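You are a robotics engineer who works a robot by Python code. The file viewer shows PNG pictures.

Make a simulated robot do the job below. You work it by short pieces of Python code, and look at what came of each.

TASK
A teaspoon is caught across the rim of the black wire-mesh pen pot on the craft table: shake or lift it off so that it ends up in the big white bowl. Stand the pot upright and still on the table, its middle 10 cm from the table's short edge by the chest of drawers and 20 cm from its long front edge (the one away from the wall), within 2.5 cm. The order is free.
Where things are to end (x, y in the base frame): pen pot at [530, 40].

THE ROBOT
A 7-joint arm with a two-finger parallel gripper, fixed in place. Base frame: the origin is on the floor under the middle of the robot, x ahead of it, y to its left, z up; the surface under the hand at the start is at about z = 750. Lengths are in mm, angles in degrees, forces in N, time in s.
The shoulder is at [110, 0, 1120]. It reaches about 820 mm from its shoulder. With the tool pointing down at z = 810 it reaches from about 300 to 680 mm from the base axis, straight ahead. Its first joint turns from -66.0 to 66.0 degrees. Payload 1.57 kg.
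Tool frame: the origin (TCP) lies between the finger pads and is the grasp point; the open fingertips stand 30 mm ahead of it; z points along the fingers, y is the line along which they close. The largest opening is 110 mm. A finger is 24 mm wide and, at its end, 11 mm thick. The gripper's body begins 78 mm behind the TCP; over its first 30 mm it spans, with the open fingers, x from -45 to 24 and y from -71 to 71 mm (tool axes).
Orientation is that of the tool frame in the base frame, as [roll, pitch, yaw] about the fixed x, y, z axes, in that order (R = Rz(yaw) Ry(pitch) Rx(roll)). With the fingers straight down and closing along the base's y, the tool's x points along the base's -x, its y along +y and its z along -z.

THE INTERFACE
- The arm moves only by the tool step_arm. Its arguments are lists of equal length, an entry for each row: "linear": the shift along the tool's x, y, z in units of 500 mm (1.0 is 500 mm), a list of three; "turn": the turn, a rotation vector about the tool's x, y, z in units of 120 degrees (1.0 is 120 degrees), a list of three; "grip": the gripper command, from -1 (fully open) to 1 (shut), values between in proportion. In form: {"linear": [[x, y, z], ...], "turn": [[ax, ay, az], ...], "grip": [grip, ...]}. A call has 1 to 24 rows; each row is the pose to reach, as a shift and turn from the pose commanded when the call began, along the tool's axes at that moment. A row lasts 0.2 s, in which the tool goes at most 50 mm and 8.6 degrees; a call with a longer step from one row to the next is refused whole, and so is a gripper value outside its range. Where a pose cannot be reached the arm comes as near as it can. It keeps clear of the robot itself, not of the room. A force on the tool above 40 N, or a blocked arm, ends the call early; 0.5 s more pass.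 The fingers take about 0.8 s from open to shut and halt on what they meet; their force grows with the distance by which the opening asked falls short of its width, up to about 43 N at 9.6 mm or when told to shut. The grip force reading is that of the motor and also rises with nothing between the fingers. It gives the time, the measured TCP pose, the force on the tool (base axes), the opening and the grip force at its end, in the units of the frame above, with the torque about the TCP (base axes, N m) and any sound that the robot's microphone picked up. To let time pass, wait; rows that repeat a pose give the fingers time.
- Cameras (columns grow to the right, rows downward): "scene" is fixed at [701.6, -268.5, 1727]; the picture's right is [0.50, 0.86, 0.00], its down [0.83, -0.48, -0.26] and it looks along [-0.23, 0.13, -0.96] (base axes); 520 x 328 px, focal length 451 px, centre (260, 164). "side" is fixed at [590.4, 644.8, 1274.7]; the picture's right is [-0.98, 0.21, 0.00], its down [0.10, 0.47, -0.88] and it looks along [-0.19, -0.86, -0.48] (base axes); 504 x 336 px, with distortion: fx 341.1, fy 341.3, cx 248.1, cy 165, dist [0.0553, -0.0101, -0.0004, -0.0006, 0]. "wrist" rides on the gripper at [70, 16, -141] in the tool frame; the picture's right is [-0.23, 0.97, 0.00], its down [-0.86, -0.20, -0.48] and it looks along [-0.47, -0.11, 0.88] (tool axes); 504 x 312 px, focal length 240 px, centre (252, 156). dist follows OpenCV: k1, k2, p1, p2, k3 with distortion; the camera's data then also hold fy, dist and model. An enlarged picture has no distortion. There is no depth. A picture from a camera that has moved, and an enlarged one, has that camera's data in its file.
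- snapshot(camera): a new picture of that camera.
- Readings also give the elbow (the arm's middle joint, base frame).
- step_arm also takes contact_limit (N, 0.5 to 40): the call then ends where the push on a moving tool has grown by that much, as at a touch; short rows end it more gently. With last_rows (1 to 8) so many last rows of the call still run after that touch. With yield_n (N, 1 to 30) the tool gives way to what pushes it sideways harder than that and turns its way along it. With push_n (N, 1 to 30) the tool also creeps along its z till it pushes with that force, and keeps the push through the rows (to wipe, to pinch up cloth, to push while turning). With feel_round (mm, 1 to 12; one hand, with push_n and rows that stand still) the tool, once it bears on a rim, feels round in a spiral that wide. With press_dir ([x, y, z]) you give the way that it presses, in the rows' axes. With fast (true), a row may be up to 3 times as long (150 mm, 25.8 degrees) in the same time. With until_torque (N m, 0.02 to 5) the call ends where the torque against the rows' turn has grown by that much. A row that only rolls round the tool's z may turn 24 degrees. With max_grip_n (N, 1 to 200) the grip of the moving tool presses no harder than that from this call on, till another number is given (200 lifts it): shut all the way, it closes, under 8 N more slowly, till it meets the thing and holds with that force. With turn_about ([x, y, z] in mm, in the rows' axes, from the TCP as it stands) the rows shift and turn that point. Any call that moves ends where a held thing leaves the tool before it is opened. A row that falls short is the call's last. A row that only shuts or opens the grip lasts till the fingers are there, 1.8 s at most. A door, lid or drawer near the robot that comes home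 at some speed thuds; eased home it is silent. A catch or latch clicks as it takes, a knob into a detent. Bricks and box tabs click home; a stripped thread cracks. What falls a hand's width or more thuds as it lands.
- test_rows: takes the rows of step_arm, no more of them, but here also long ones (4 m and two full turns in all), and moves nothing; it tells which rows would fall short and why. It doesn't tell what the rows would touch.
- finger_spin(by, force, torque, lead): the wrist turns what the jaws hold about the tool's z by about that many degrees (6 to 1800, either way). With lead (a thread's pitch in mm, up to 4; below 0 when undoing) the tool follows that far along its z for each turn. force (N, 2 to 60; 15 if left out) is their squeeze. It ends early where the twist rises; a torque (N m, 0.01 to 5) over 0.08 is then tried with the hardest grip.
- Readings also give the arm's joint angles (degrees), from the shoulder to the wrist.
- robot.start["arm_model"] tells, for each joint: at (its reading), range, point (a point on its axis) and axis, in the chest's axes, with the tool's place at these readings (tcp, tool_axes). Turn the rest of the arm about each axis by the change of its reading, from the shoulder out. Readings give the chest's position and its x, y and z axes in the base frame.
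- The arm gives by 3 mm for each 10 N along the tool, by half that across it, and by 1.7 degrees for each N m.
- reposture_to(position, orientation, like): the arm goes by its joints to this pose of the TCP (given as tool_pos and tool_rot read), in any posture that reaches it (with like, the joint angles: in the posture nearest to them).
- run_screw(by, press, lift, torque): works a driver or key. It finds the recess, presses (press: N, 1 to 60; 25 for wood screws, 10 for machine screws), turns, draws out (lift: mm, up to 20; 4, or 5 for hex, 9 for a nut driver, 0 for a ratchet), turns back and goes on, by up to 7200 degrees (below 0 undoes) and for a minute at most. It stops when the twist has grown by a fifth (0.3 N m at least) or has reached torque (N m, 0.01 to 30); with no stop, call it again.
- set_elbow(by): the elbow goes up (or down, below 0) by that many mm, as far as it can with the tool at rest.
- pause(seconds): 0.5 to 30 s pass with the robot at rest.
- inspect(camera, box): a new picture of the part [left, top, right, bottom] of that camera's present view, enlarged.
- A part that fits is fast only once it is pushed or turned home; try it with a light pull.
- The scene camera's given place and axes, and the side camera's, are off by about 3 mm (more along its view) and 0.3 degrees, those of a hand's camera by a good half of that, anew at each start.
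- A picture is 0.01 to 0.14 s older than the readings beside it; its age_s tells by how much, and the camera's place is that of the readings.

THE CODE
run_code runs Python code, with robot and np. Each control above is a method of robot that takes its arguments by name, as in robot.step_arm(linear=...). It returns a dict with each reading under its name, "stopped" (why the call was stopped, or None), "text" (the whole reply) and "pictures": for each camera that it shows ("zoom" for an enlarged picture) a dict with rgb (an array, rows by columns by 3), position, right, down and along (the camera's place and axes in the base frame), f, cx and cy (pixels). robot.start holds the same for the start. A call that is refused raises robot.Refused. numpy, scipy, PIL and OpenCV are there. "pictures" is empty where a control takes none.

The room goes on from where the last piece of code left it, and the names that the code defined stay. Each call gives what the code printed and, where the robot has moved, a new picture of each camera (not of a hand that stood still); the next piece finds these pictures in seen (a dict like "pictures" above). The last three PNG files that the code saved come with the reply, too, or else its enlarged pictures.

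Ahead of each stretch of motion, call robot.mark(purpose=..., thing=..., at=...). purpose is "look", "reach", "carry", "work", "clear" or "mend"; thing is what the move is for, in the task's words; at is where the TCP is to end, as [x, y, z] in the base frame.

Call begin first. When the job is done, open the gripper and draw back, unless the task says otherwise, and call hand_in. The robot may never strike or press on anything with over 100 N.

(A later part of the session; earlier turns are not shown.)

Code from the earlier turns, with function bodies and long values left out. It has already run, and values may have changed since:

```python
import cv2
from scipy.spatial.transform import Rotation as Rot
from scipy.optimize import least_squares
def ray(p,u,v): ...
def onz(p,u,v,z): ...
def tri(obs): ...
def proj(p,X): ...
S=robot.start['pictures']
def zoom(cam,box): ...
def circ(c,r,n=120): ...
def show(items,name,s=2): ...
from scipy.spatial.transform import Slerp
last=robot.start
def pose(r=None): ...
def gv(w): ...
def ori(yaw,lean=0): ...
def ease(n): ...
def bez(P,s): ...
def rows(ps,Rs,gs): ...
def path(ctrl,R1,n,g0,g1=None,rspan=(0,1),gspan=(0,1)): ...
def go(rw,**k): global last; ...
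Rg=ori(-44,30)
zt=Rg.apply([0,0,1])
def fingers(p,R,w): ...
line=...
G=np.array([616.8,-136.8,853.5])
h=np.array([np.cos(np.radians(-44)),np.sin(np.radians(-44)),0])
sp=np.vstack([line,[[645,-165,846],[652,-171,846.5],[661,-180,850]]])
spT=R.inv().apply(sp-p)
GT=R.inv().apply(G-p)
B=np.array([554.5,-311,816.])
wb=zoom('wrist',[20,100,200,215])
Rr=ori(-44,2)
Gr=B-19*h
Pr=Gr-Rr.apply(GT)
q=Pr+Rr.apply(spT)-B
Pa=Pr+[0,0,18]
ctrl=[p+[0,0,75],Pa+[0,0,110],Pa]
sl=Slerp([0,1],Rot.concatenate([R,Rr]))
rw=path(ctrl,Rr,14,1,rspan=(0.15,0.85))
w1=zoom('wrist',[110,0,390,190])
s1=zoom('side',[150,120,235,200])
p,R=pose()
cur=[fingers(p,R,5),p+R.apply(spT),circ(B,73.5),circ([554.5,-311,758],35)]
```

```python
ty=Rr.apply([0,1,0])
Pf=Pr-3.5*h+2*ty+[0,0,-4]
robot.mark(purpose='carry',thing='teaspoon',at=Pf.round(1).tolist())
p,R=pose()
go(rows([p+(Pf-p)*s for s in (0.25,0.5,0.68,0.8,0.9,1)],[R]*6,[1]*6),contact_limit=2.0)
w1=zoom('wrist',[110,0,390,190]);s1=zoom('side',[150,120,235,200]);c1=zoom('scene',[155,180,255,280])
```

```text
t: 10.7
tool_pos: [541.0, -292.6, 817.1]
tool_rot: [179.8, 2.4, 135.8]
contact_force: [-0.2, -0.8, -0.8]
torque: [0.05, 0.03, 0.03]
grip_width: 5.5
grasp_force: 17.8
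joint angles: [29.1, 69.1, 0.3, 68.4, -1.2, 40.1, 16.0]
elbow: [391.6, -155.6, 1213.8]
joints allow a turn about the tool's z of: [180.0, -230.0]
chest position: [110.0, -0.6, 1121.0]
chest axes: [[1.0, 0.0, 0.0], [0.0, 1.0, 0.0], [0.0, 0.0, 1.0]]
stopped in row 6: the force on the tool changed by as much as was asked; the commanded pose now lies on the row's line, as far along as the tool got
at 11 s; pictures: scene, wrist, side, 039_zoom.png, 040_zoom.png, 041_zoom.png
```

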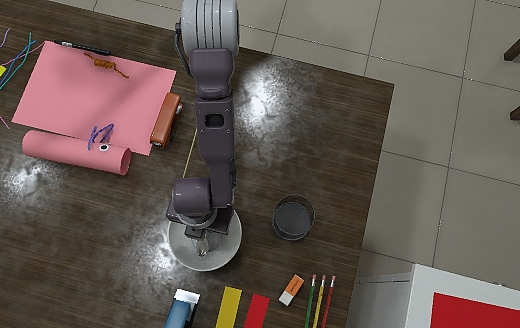

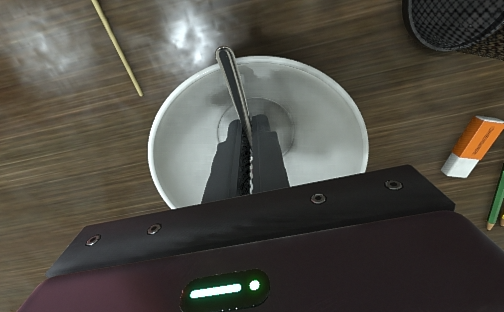

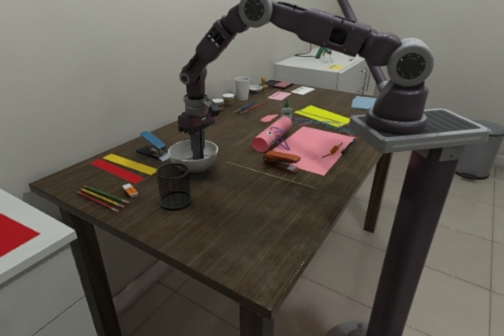

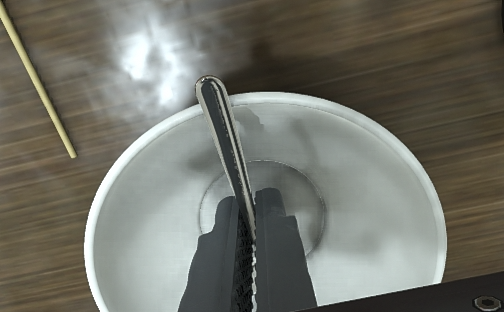

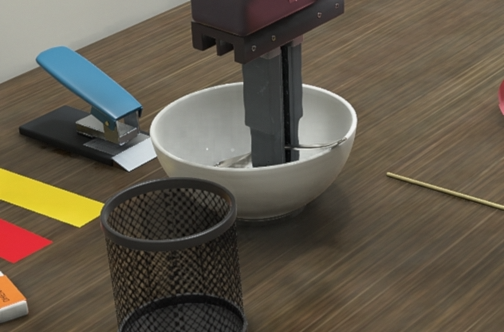

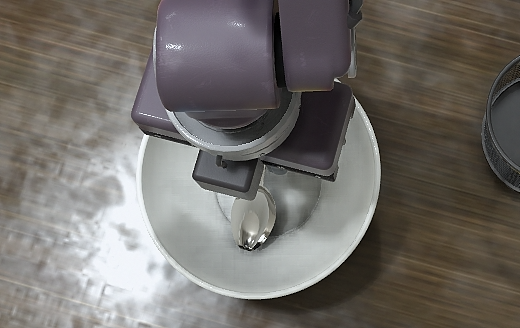

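```python
p,R=pose()
robot.mark(purpose='clear',thing='teaspoon',at=p.round(1).tolist())
go(rows([p],[R],[gv(26)]))
Rp=ori(-25,0);PP=np.array([617,-138,825.]);pre=PP+[0,0,78]
robot.mark(purpose='reach',thing='pen pot',at=PP.tolist())
p,R=pose()
go(path([p+[0,0,140],pre+[0,0,65],pre],Rp,14,gv(26),-1,rspan=(0.2,0.95),gspan=(0.2,0.8)))
w1=zoom('wrist',[110,20,390,210]);s1=zoom('side',[140,125,235,215]);c1=zoom('scene',[155,180,255,280])
p,R=pose()
cur=[fingers(p,R,110),circ([617,-138,845],40.5),circ([617,-138,752],40.5)]
show([(w1,cur),(s1,cur)],'a.png');show([(c1,[])],'b.png')
```

```text
t: 11.3
tool_pos: [541.0, -292.6, 817.1]
tool_rot: [179.8, 2.4, 135.8]
contact_force: [-0.8, 0.1, -0.1]
mean force: [-0.29, -0.12, 0.09]
torque: [0.02, -0.02, 0.0]
grip_width: 26.4
grasp_force: 0.1
joint angles: [29.1, 69.1, 0.3, 68.4, -1.2, 40.1, 16.0]
elbow: [391.6, -155.6, 1213.8]
joints allow a turn about the tool's z of: [180.0, -230.0]
chest position: [110.0, -0.6, 1121.0]
chest axes: [[1.0, 0.0, 0.0], [0.0, 1.0, 0.0], [0.0, 0.0, 1.0]]
t: 14.4
tool_pos: [615.6, -138.0, 903.2]
tool_rot: [-179.7, -0.1, 155.0]
contact_force: [-0.5, 0.5, 0.2]
torque: [-0.01, -0.03, 0.0]
grip_width: 109.8
grasp_force: 0.1
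joint angles: [12.0, 61.0, 4.1, 64.8, -4.7, 54.6, 17.7]
elbow: [412.5, -62.2, 1259.2]
joints allow a turn about the tool's z of: [180.0, -220.0]
chest position: [110.0, -0.6, 1121.0]
chest axes: [[1.0, 0.0, 0.0], [0.0, 1.0, 0.0], [0.0, 0.0, 1.0]]
at 14 s; pictures: scene, wrist, side, a.png, b.png
```

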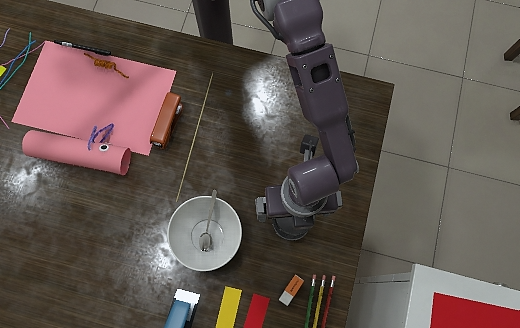

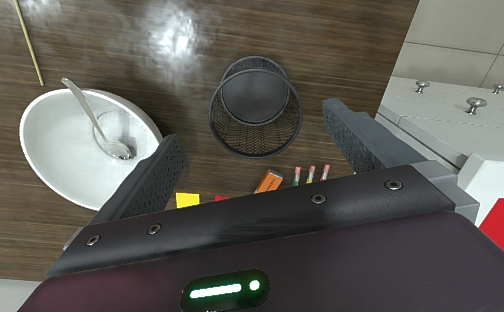

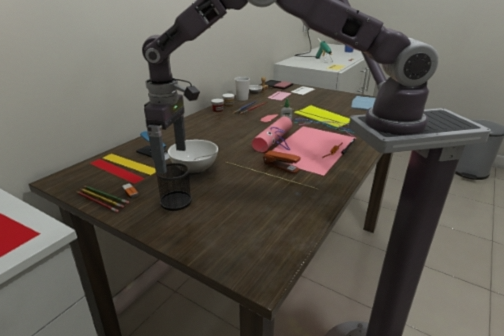

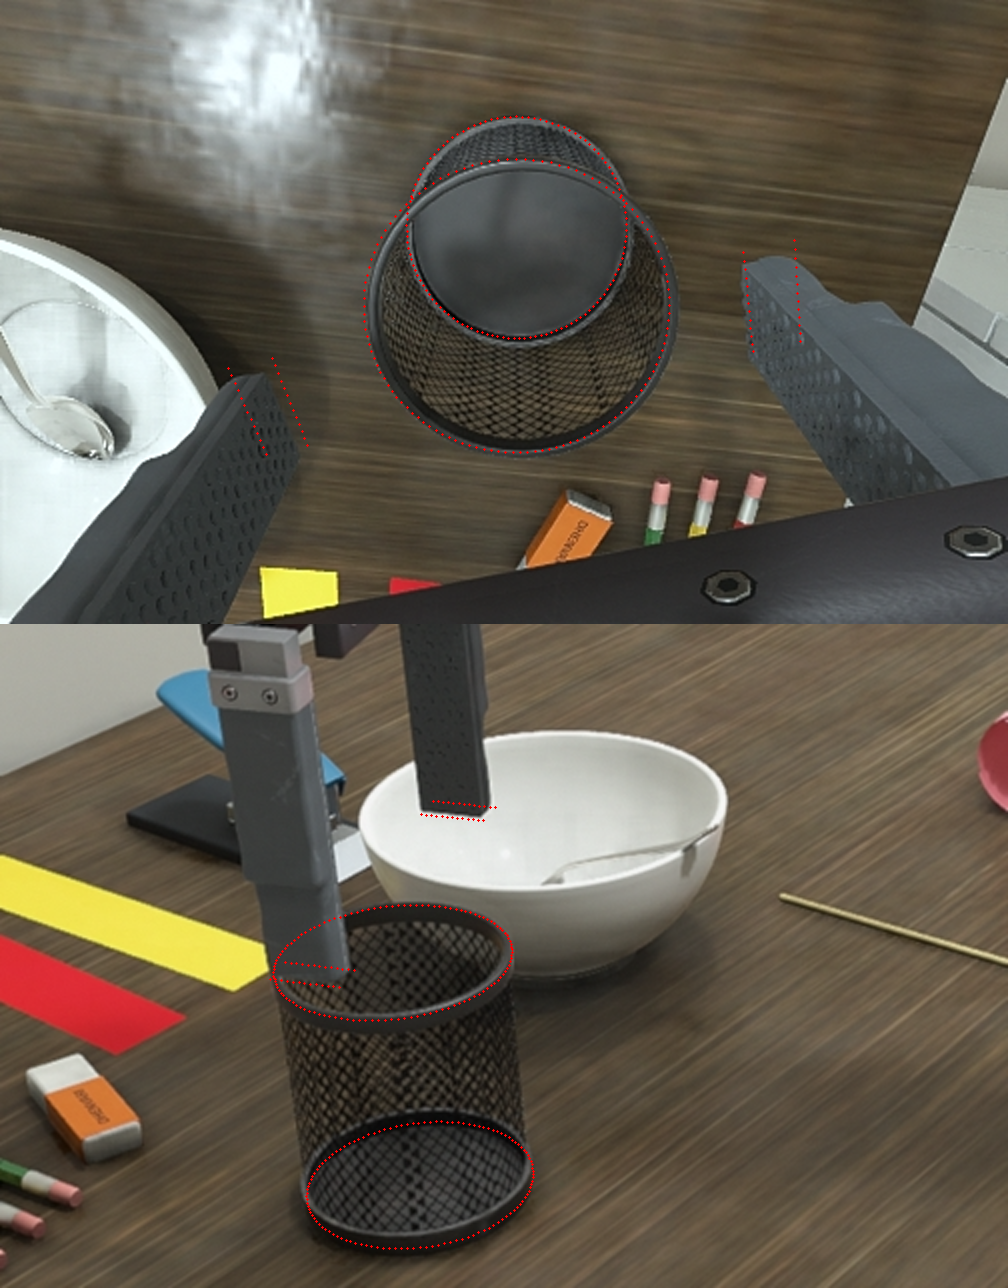

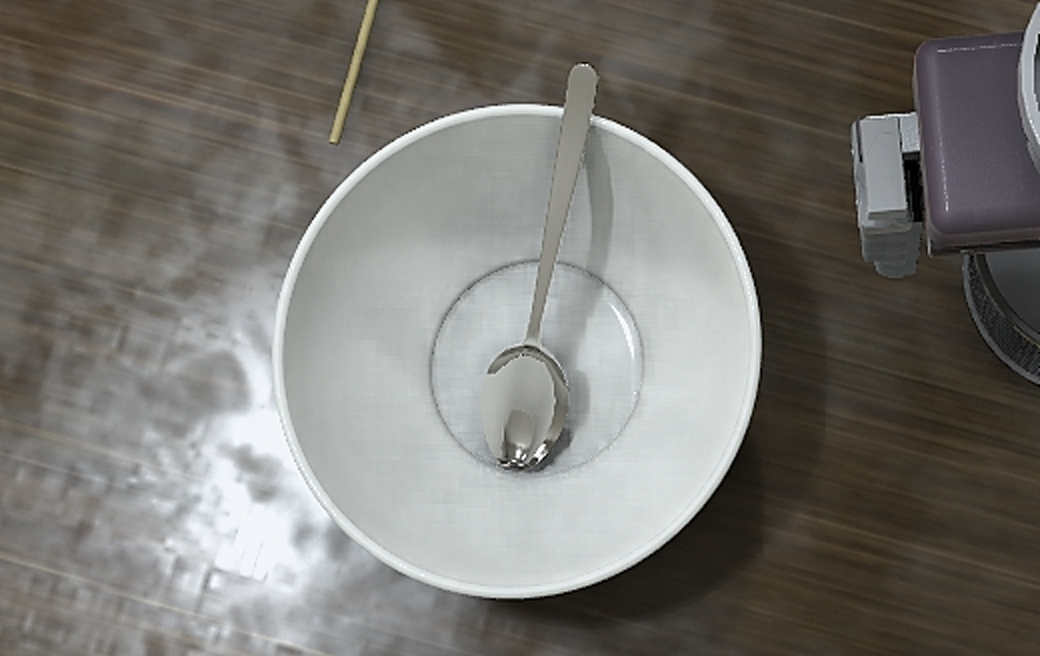

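```python
PP=np.array([618,-137.3,834.])
robot.mark(purpose='reach',thing='pen pot',at=PP.tolist())
rw=path([PP],Rp,6,-1)
for k in ('linear','turn'): rw[k].append(rw[k][-1])
rw['grip'].append(1.0)
go(rw,max_grip_n=12)
# table edges from the start picture
g=cv2.GaussianBlur(S['scene']['rgb'].astype(float).mean(2),(0,0),0.8)
E1=[];E2=[]
for v in range(92,235,4):
    u0=int(394+(372-394)*(v-83)/105);d=np.diff(g[v,u0-5:u0+6]);E1.append(onz(S['scene'],u0-5+d.argmax()+1,v+.5,749)[:2])
for u in list(range(60,190,4))+list(range(238,276,4))+list(range(366,390,4)):
    v0=int(83+(41-83)*(394-u)/194);d=np.diff(g[v0-5:v0+6,u]);E2.append(onz(S['scene'],u+.5,v0-5+d.argmin()+1,749)[:2])
L=[]
for E in (E1,E2):
    E=np.array(E);c=E.mean(0);n=np.linalg.svd(E-c)[2][1]
    if n@(np.array([554,-311])-c)<0:n=-n
    L.append((c,n));print(n,np.std((E-c)@n),'goal given',n@(np.array([530,40])-c))
print(np.linalg.solve([L[0][1],L[1][1]],[100+L[0][1]@L[0][0],200+L[1][1]@L[1][0]]))
w1=zoom('wrist',[110,20,390,210]);s1=zoom('side',[140,125,235,215])
```

```text
t: 18.5
tool_pos: [620.3, -137.9, 834.3]
tool_rot: [179.7, -0.1, 155.0]
contact_force: [0.3, -0.1, -0.1]
torque: [0.04, 0.0, 0.01]
grip_width: 78.8
grasp_force: 7.5
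joint angles: [12.0, 69.2, 4.1, 62.9, -4.8, 48.0, 17.6]
elbow: [428.3, -68.3, 1214.4]
joints allow a turn about the tool's z of: [180.0, -220.0]
chest position: [110.0, -0.6, 1121.0]
chest axes: [[1.0, 0.0, 0.0], [0.0, 1.0, 0.0], [0.0, 0.0, 1.0]]
[-0.70755598 -0.70665729] 0.6297713668138122 goal given 92.3591499533788
[ 0.72272671 -0.69113392] 6.445250223632121 goal given 196.3053179521523
[527.32931842  31.86141096]
at 19 s; pictures: scene, wrist, side, 050_zoom.png, 051_zoom.png
```

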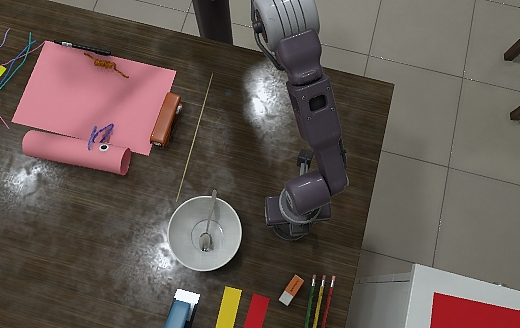

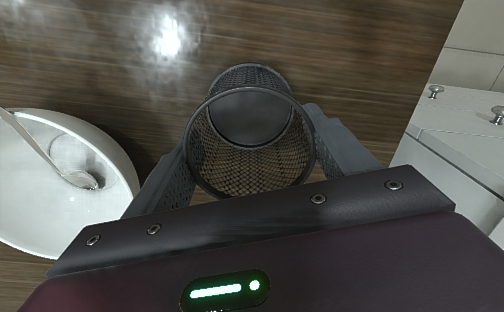

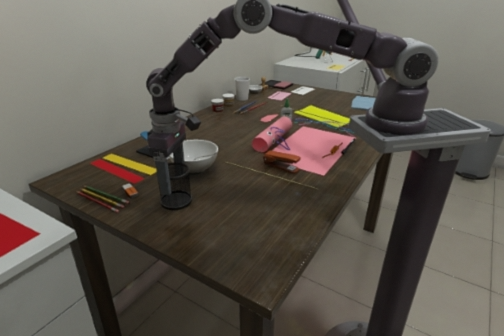

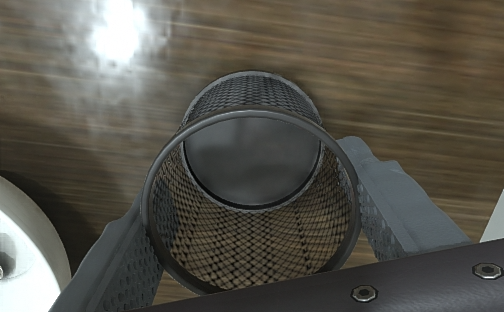

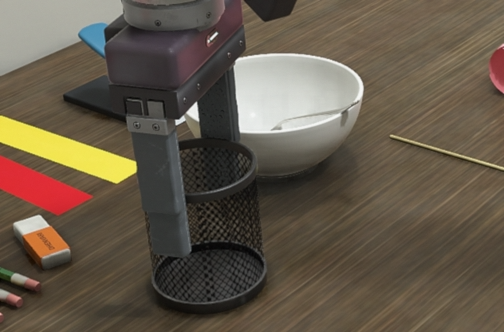

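```python
p,R=pose()
T=np.array([530,36,p[2]])
robot.mark(purpose='carry',thing='pen pot',at=T.tolist())
r=go(path([p+[0,0,60],T+[0,0,65],T+[0,0,10]],Rp,13,1),max_grip_n=14)
s0=zoom('side',[170,150,290,270])
if r['stopped'] is None and r['grip_width']>70:
    p,R=pose();e=np.array([p[0],p[1],T[2]-5])
    go(rows([p+(e-p)*s for s in (0.25,0.45,0.6,0.74,0.87,1)],[R]*6,[1]*6),contact_limit=3.0)
w1=zoom('wrist',[110,20,390,210]);s1=zoom('side',[170,150,290,270])
```

```text
t: 21.0
tool_pos: [541.8, 7.8, 878.4]
tool_rot: [-179.4, 0.5, 155.3]
contact_force: [0.2, 0.2, 2.1]
torque: [0.07, -0.05, -0.01]
grip_width: 66.7
grasp_force: 0.4
joint angles: [-9.0, 51.5, -2.3, 96.9, 2.3, 31.4, 30.3]
elbow: [387.3, 42.1, 1309.8]
joints allow a turn about the tool's z of: [180.0, -260.0]
chest position: [110.0, -0.6, 1121.0]
chest axes: [[1.0, 0.0, 0.0], [0.0, 1.0, 0.0], [0.0, 0.0, 1.0]]
stopped in row 10: the held thing left the tool; the commanded pose is now the measured one
at 22 s; pictures: scene, wrist, side, 054_zoom.png, 055_zoom.png, 056_zoom.png
```

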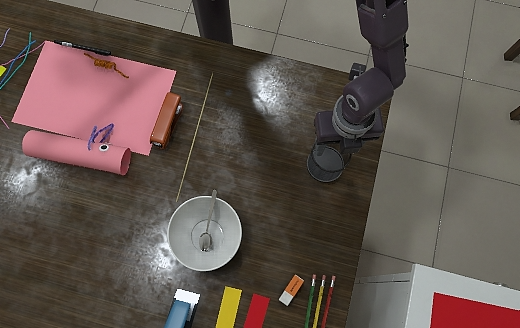

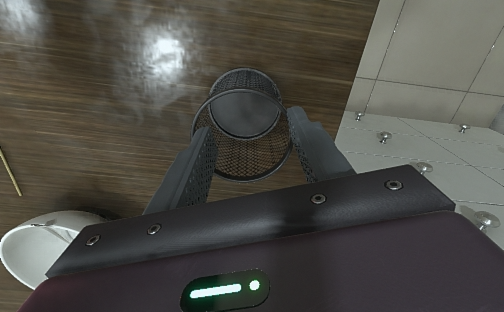

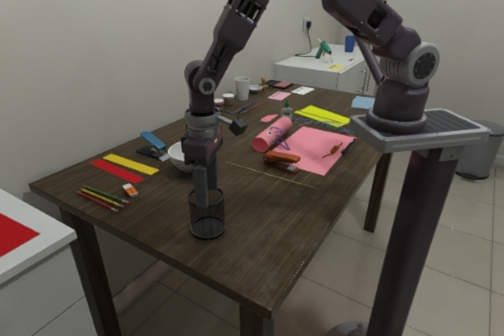

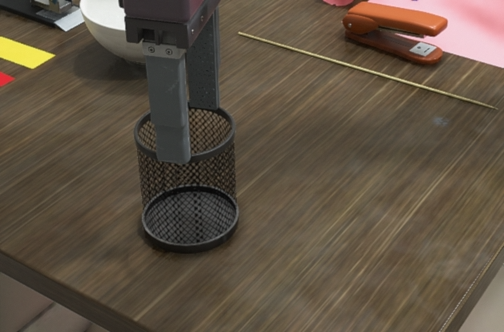

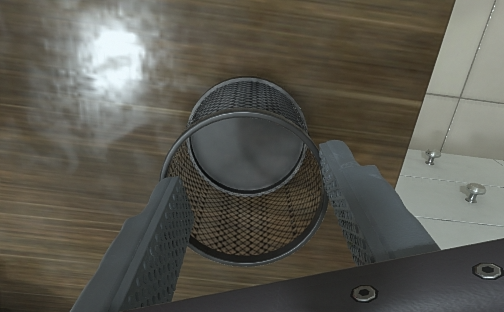

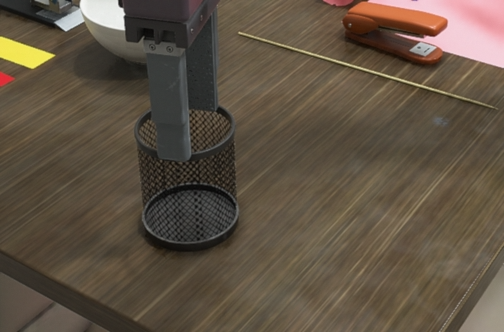

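```python
zs=zoom('side',[175,178,240,245]);zc=zoom('scene',[295,130,360,195]);zw=zoom('wrist',[160,55,330,190])
print('rim',tri([(seen['scene'],326,161),(seen['side'],207,197),(seen['wrist'],242,135)]))
print('base',tri([(seen['scene'],324,165),(seen['side'],207,228),(seen['wrist'],246,103)]))
c=tri([(seen['scene'],326,161),(seen['side'],207,197),(seen['wrist'],242,135)])[0]
p,R=pose()
cur=[fingers(p,R,66.7),circ([c[0],c[1],845],40.5),circ([c[0],c[1],752],40.5)]
show([(zs,cur),(zc,cur)],'a.png');show([(zw,cur)],'b.png')
```

```text
rim (array([547.3, -16.7, 826.8]), [7.1, 6.9, 8.7])
base (array([545.6,  -7.6, 748.4]), [3.0, 4.0, 4.6])
at 24 s; pictures: a.png, b.png
```

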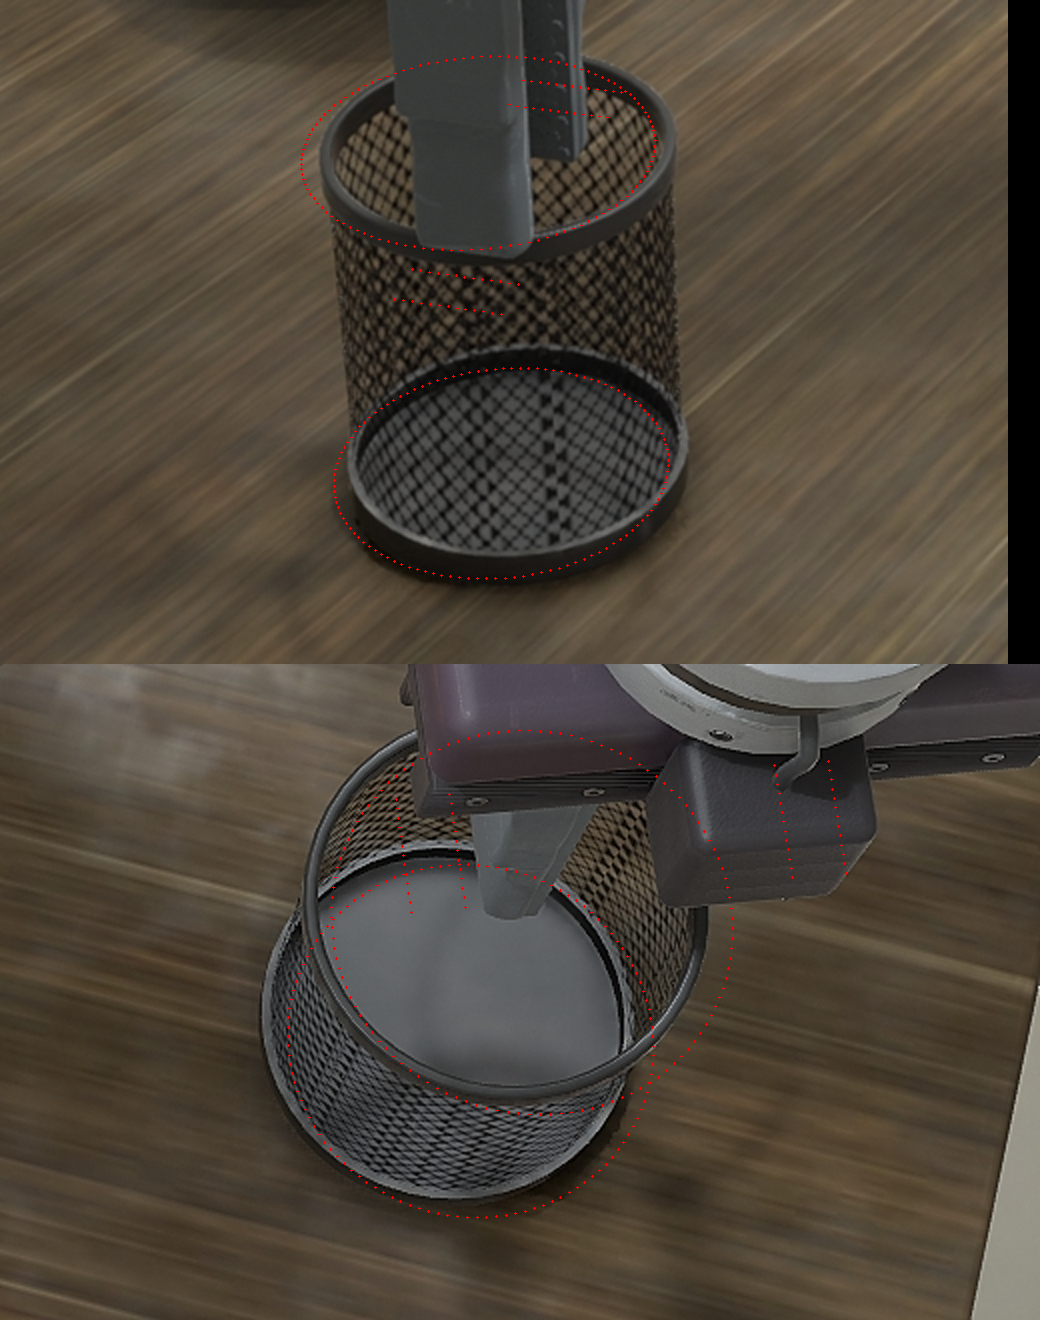

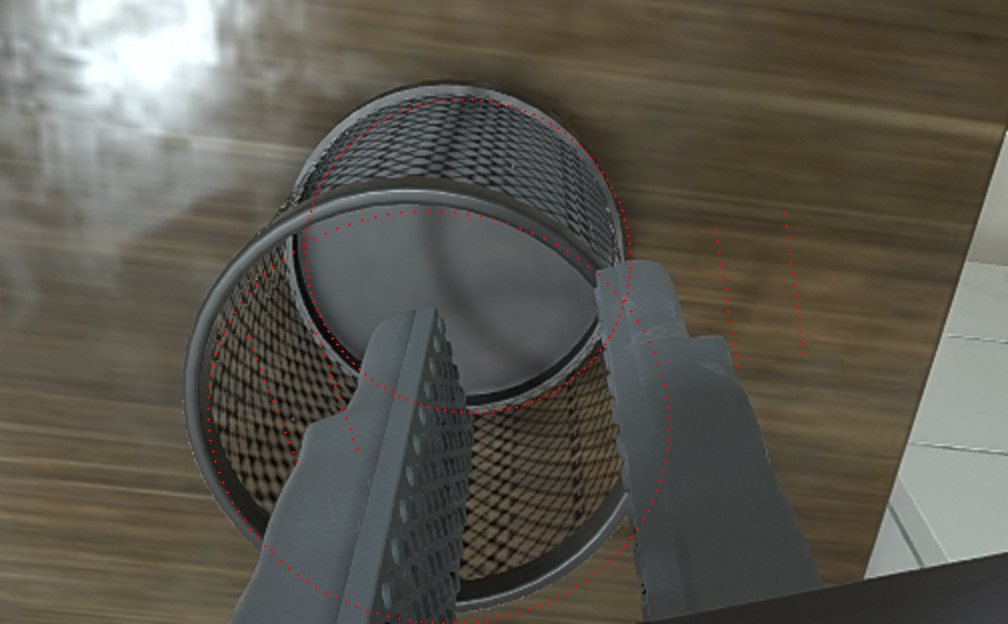

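```python
r=robot.snapshot(camera='wrist');print(r['text']);print({k:v for k,v in r.items() if k not in('pictures','text')})
zs=zoom('side',[175,178,240,245]);zc=zoom('scene',[295,130,360,195]);zw=zoom('wrist',[160,55,330,190])
print({a:b for a,b in zw.items() if a!='rgb'})
c=[542.5,-19]
cur=[fingers(p,R,0),circ([c[0],c[1],845],40.5),circ([c[0],c[1],752],40.5)]
show([(zs,cur),(zc,cur)],'a.png');show([(zw,cur)],'b.png')
```

```text
taken
{'stopped': None, 'taken': ''}
{'position': array([ 484.8,   52.2, 1020.2]), 'right': array([ 0.6132,  0.79  , -0.005 ]), 'down': array([ 0.6926, -0.5345,  0.4845]), 'along': array([ 0.3801, -0.3006, -0.8747]), 'f': 555.5, 'cx': 268.2, 'cy': 233.4, 'age_s': 0.089}
at 25 s; pictures: a.png, b.png
```

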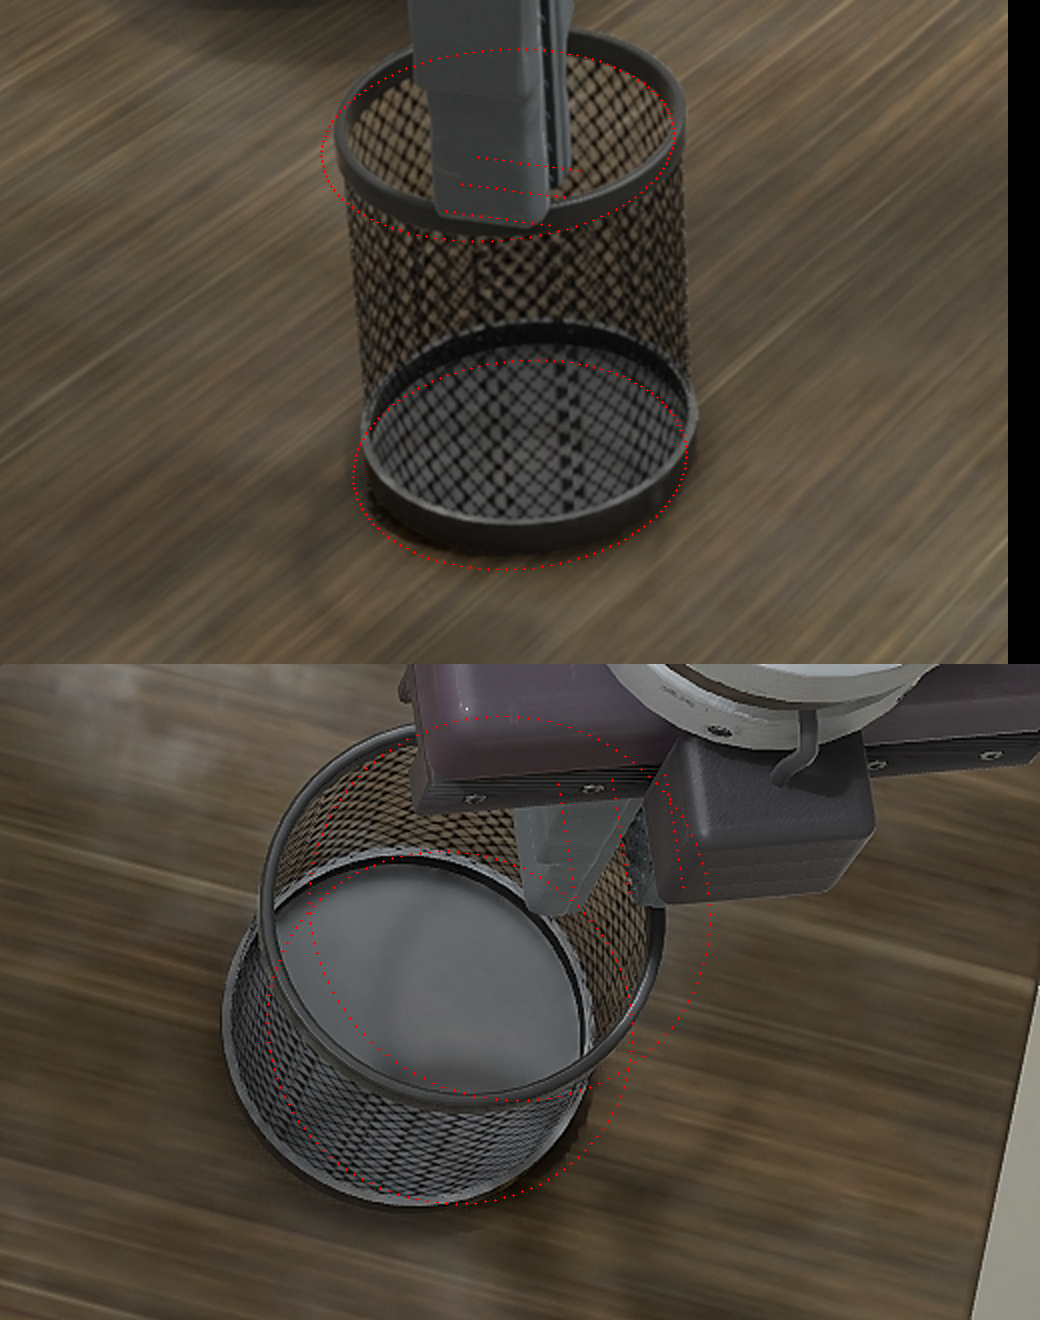

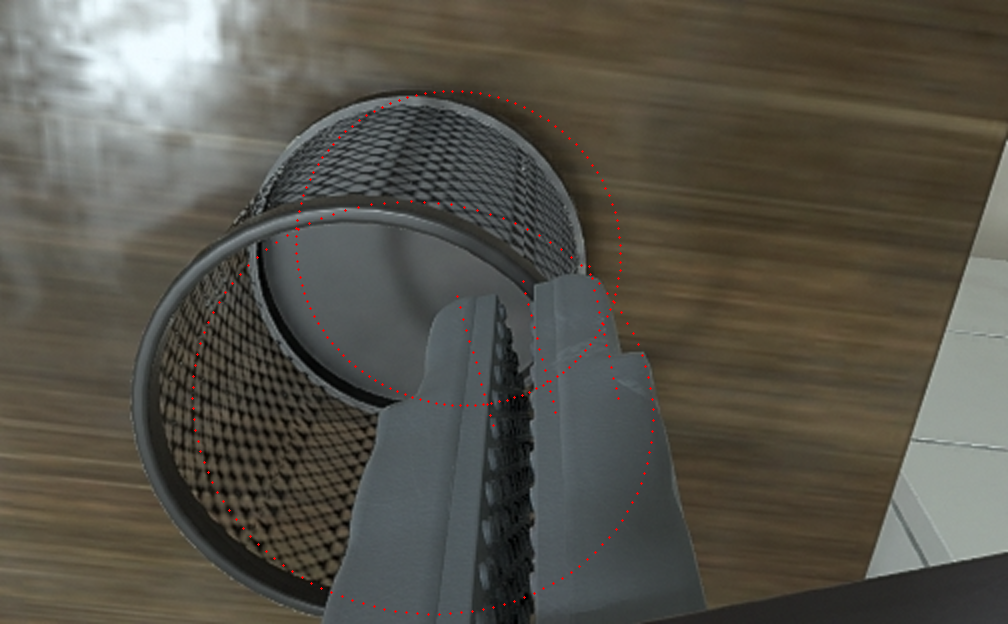

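```python
zs=zoom('side',[175,175,240,242]);zc=zoom('scene',[290,130,355,195]);zw=zoom('wrist',[140,55,330,205])
print(zw['position'])
c=[540,-29]
cur=[fingers(p,R,4),circ([c[0],c[1],845],40.5),circ([c[0],c[1],752],40.5)]
show([(zs,cur),(zc,cur)],'a.png');show([(zw,cur)],'b.png')
```

```text
[ 484.8   52.2 1020.2]
at 25 s; pictures: a.png, b.png
```

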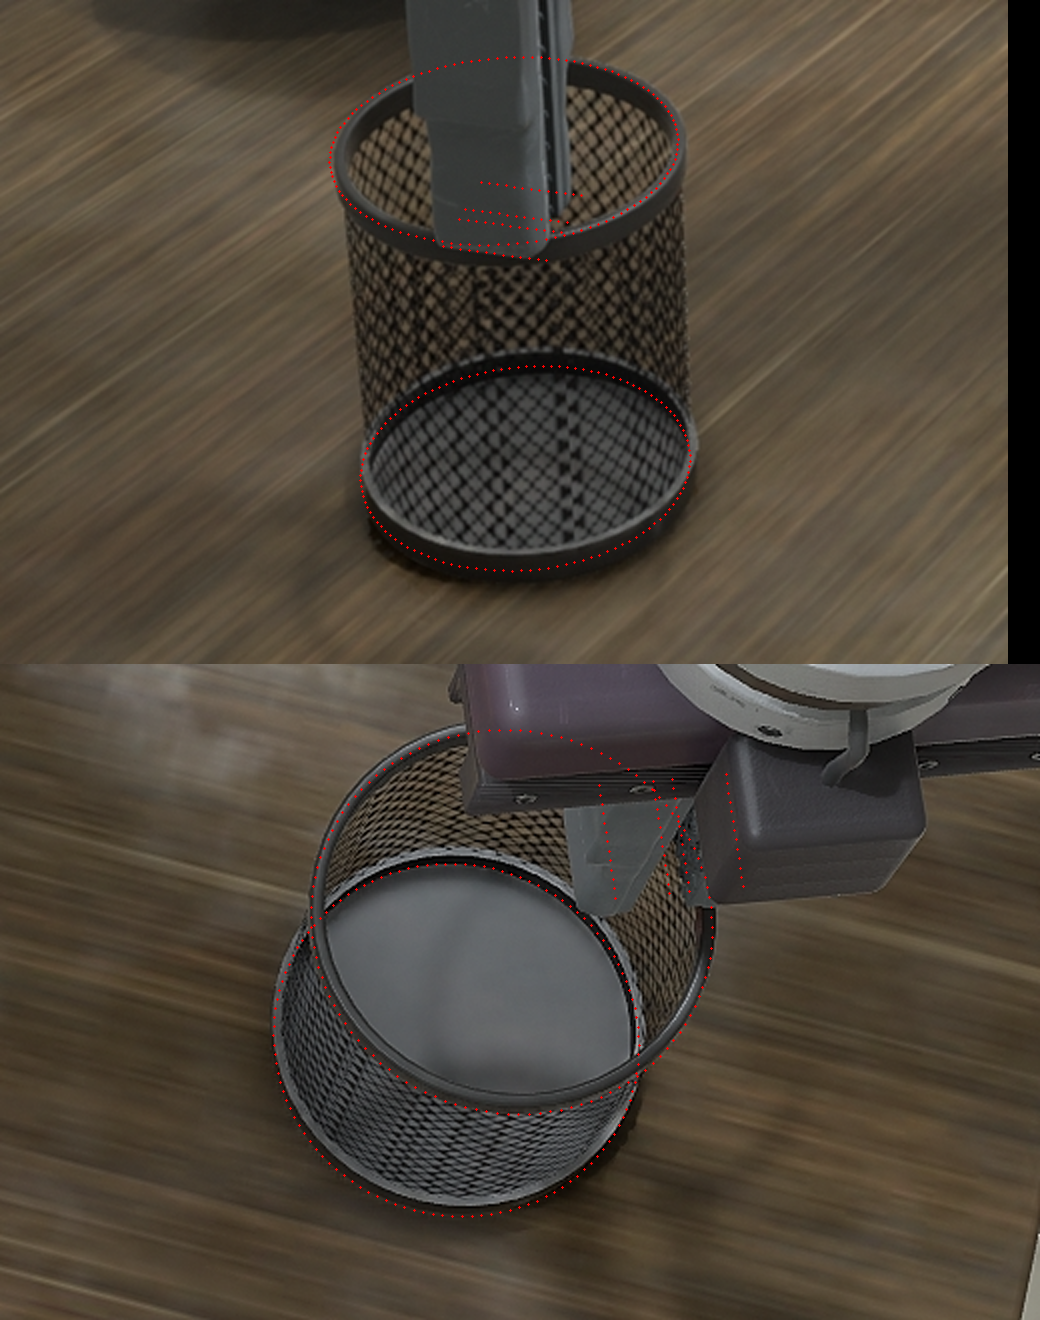

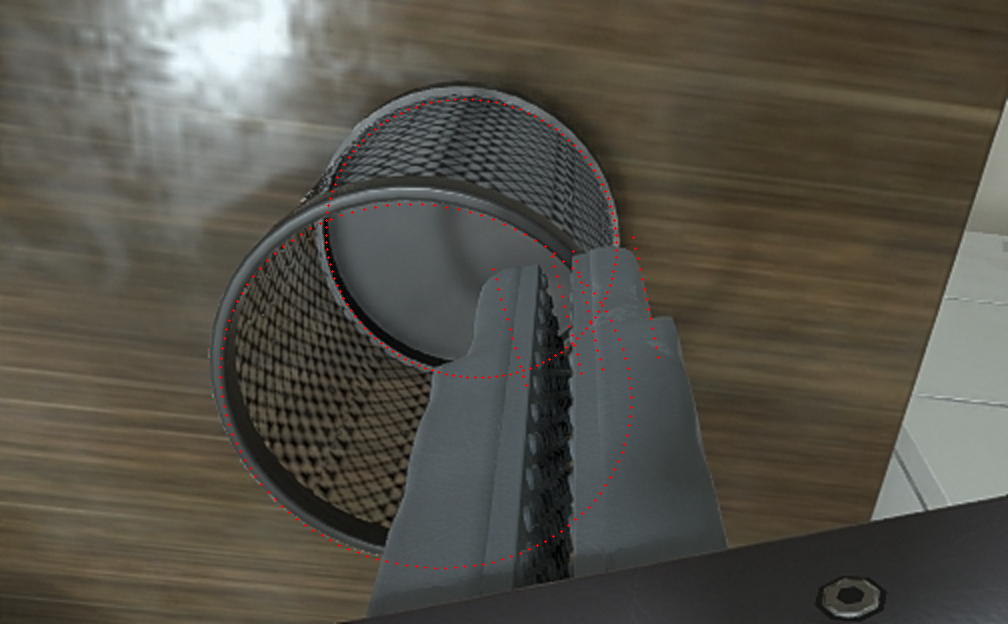

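```python
C=np.array([538.5,-29,0]);Rw=ori(-5,0)
Pw=C+38*Rw.apply([0,1,0]);Pw[2]=840
robot.mark(purpose='mend',thing='pen pot',at=Pw.round(1).tolist())
go(dict(linear=[[0,0,0]],turn=[[0,0,0]],grip=[gv(28)]),max_grip_n=200)
rw=path([Pw],Rw,6,gv(28))
for k in ('linear','turn'): rw[k].append(rw[k][-1])
rw['grip'].append(1.0)
go(rw)
zs=zoom('side',[175,175,240,242]);zc=zoom('scene',[290,130,355,195]);zw=zoom('wrist',[110,35,330,205])
p,R=pose()
cur=[fingers(p,R,4),circ([C[0],C[1],845],40.5),circ([C[0],C[1],752],40.5)]
show([(zs,cur),(zw,cur)],'a.png')
```

```text
t: 25.7
tool_pos: [543.3, 6.0, 877.1]
tool_rot: [-179.6, 0.3, 155.2]
contact_force: [0.1, 0.1, 3.1]
mean force: [0.19, 0.46, 3.61]
torque: [-0.02, 0.04, -0.03]
grip_width: 28.5
grasp_force: 0.2
joint angles: [-8.7, 51.7, -2.2, 96.6, 2.4, 31.7, 30.1]
elbow: [390.1, 41.0, 1306.6]
joints allow a turn about the tool's z of: [180.0, -260.0]
chest position: [110.0, -0.6, 1121.0]
chest axes: [[1.0, 0.0, 0.0], [0.0, 1.0, 0.0], [0.0, 0.0, 1.0]]
t: 26.9
tool_pos: [542.6, 9.7, 877.2]
tool_rot: [-178.8, -0.8, 162.2]
contact_force: [0.3, -0.2, 5.1]
torque: [-0.04, 0.07, 0.0]
grip_width: 28.5
grasp_force: 0.2
joint angles: [-8.2, 52.1, -0.8, 95.6, -0.3, 33.5, 25.8]
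elbow: [389.8, 38.7, 1308.4]
joints allow a turn about the tool's z of: [190.0, -250.0]
chest position: [110.0, -0.6, 1121.0]
chest axes: [[1.0, 0.0, 0.0], [0.0, 1.0, 0.0], [0.0, 0.0, 1.0]]
stops so far: 1, the hardest at 45 N
stopped in row 4: the force on the tool passed its limit at 45 N (the readings are from after the stop); the commanded pose is now the measured one
at 27 s; hardest force stop 45 N; pictures: scene, wrist, side, a.png
```

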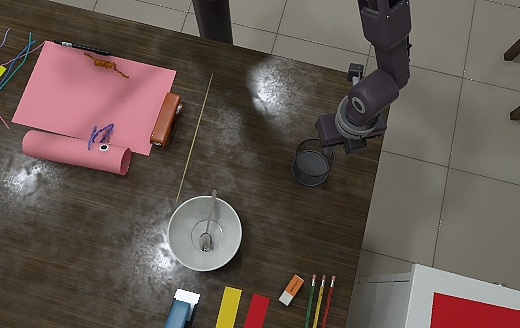

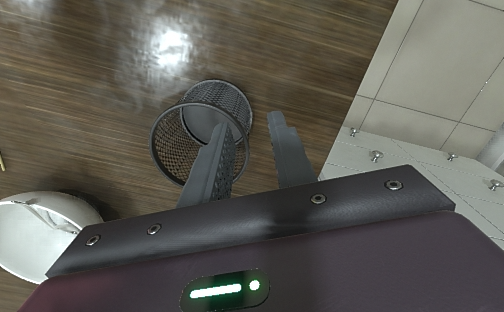

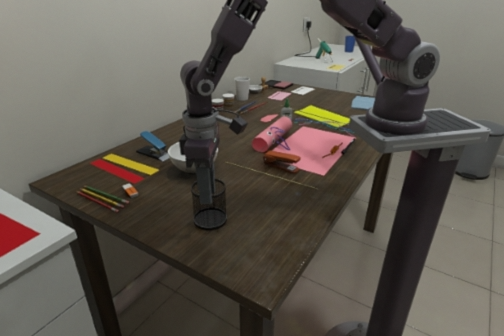

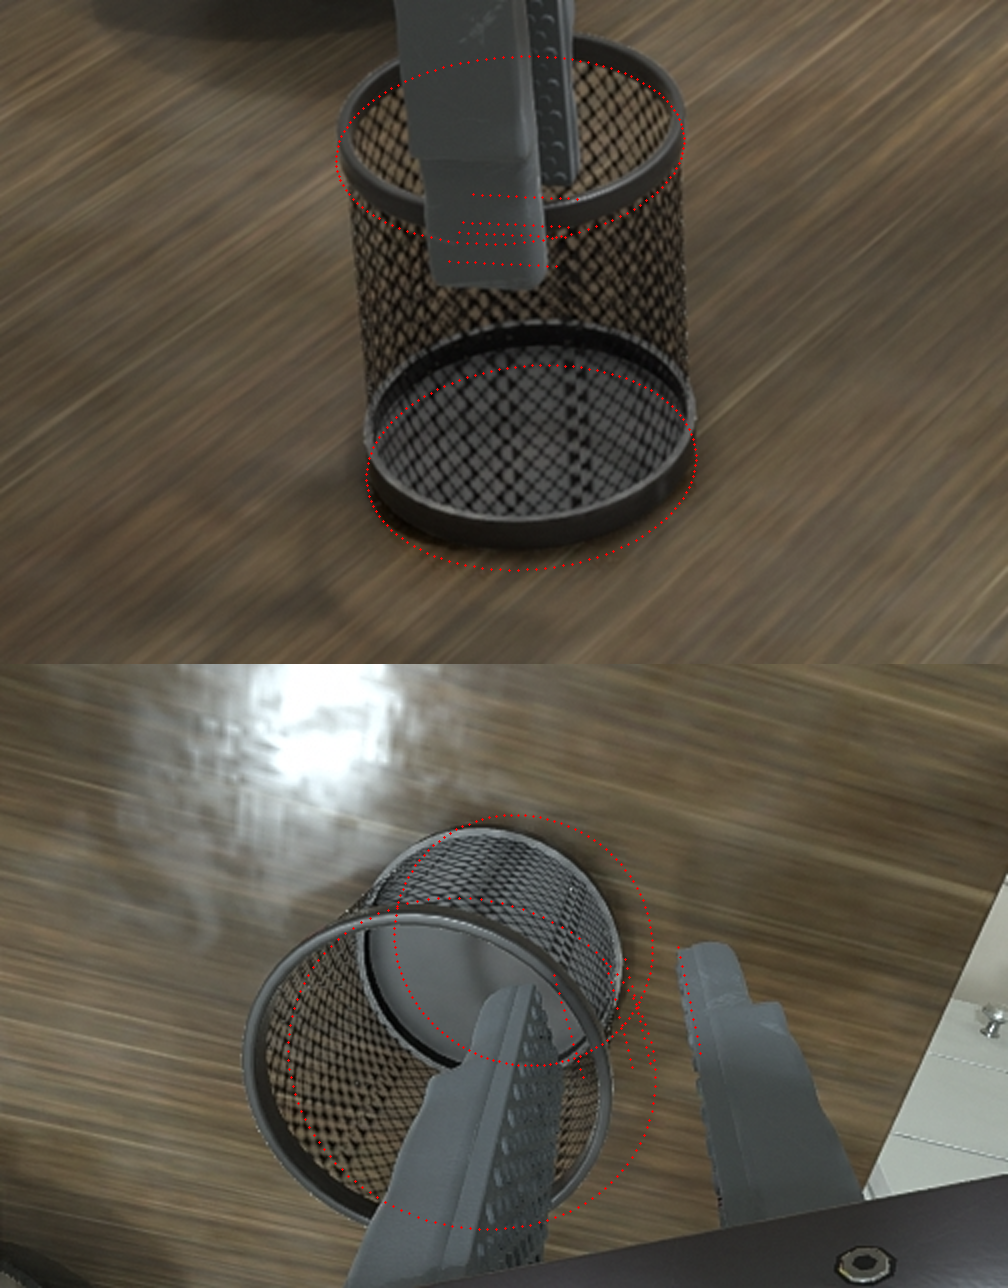

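```python
def fitc(pz,pts,z):
    P=np.array([onz(pz,u,v,z)[:2] for u,v in pts])
    s=least_squares(lambda c:np.hypot(*(P-c[:2]).T)-c[2],[*P.mean(0),40]);return s.x.round(1),np.abs(s.fun).max().round(1)
pts=[(u/2,(v-664)/2) for u,v in [(252,1060),(400,918),(605,1090),(303,955),(530,965),(308,1180),(575,1180)]]
cf,e=fitc(zw,pts,846);print(cf,e)
p,R=pose()
F=p+R.apply([[x,y,30] for x in(-12,12) for y in(-14.25,-25)])
print(F.round(1),np.hypot(*(F[:,:2]-cf[:2]).T).round(1))
cur=[fingers(p,R,28.5),circ([cf[0],cf[1],846],cf[2]),circ([cf[0],cf[1],752],40.5)]
show([(zs,cur),(zw,cur)],'a.png');show([(zc,cur)],'b.png')
```

```text
[536.  -38.9  39. ] 0.7
[[ 5.491e+02 -8.000e+00  8.473e+02]
 [ 5.458e+02 -1.820e+01  8.476e+02]
 [ 5.262e+02 -7.000e-01  8.477e+02]
 [ 5.230e+02 -1.090e+01  8.479e+02]] [33.6 22.9 39.5 30.9]
at 27 s; pictures: a.png, b.png
```

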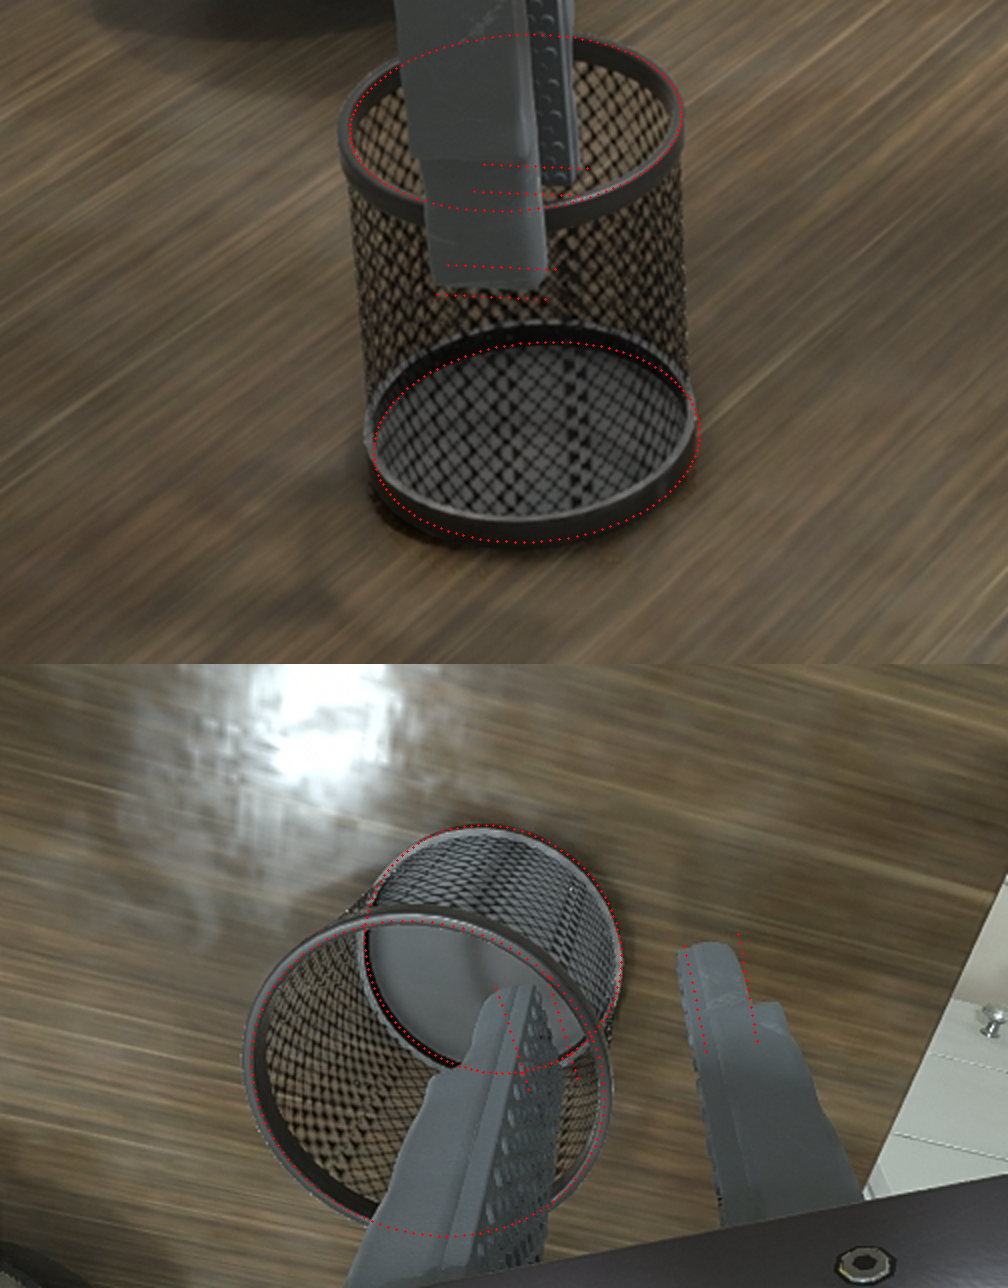

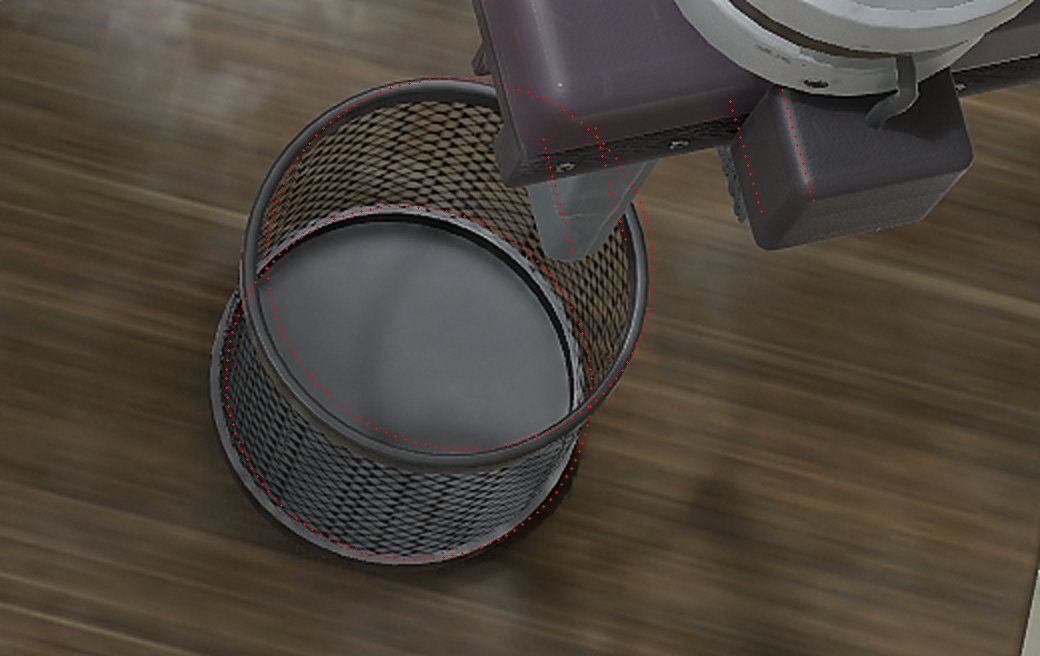

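```python
C=np.array([536.3,-39,0]);Rw=ori(-16,0)
Pw=C+38*Rw.apply([0,1,0]);Pw[2]=845
robot.mark(purpose='mend',thing='pen pot',at=Pw.round(1).tolist())
p,R=pose();up=np.array([Pw[0],Pw[1],886.])
r=go(path([p+[0,0,14],up+[0,0,4],up],Rw,5,gv(28.5),rspan=(0.2,1)))
if r['stopped'] is None and abs(r['contact_force'][2])<2:
    r=go(path([Pw],Rw,8,gv(28.5)),contact_limit=4)
    if r['stopped'] is None:
        go(dict(linear=[[0,0,0]],turn=[[0,0,0]],grip=[1.0]))
zs=zoom('side',[175,170,240,237]);zw=zoom('wrist',[110,35,330,205])
p,R=pose()
cur=[fingers(p,R,last['grip_width']),circ([C[0],C[1],846],39),circ([C[0],C[1],752],40.5)]
show([(zs,cur),(zw,cur)],'a.png')
```

```text
t: 28.2
tool_pos: [546.4, -2.5, 886.7]
tool_rot: [179.7, 0.8, 163.7]
contact_force: [0.2, 0.2, 0.2]
torque: [-0.01, 0.0, 0.02]
grip_width: 28.5
grasp_force: 0.2
joint angles: [-5.5, 50.5, 0.4, 96.8, -0.5, 32.0, 22.4]
elbow: [383.9, 28.5, 1315.0]
joints allow a turn about the tool's z of: [190.0, -250.0]
chest position: [110.0, -0.6, 1121.0]
chest axes: [[1.0, 0.0, 0.0], [0.0, 1.0, 0.0], [0.0, 0.0, 1.0]]
stops so far: 1, the hardest at 45 N
t: 30.5
tool_pos: [546.9, -2.4, 843.5]
tool_rot: [-179.9, -0.6, 164.2]
contact_force: [-0.4, 0.1, -0.9]
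torque: [-0.07, 0.0, 0.02]
grip_width: 28.5
grasp_force: 0.0
joint angles: [-5.3, 56.7, 0.6, 94.8, -0.7, 28.9, 22.0]
elbow: [404.3, 27.4, 1281.3]
joints allow a turn about the tool's z of: [200.0, -250.0]
chest position: [110.0, -0.6, 1121.0]
chest axes: [[1.0, 0.0, 0.0], [0.0, 1.0, 0.0], [0.0, 0.0, 1.0]]
stops so far: 1, the hardest at 45 N
t: 31.3
tool_pos: [546.9, -2.5, 843.5]
tool_rot: [-179.9, -0.5, 164.2]
contact_force: [-0.4, -0.8, -1.0]
mean force: [-0.3, -0.05, 0.42]
torque: [-0.02, 0.0, -0.03]
grip_width: 3.9
grasp_force: 42.7
joint angles: [-5.3, 56.7, 0.6, 94.9, -0.7, 28.9, 22.0]
elbow: [404.9, 29.5, 1283.8]
joints allow a turn about the tool's z of: [200.0, -250.0]
chest position: [110.0, -0.6, 1121.0]
chest axes: [[1.0, 0.0, 0.0], [0.0, 1.0, 0.0], [0.0, 0.0, 1.0]]
stops so far: 1, the hardest at 45 N
at 31 s; pictures: scene, wrist, side, a.png
```

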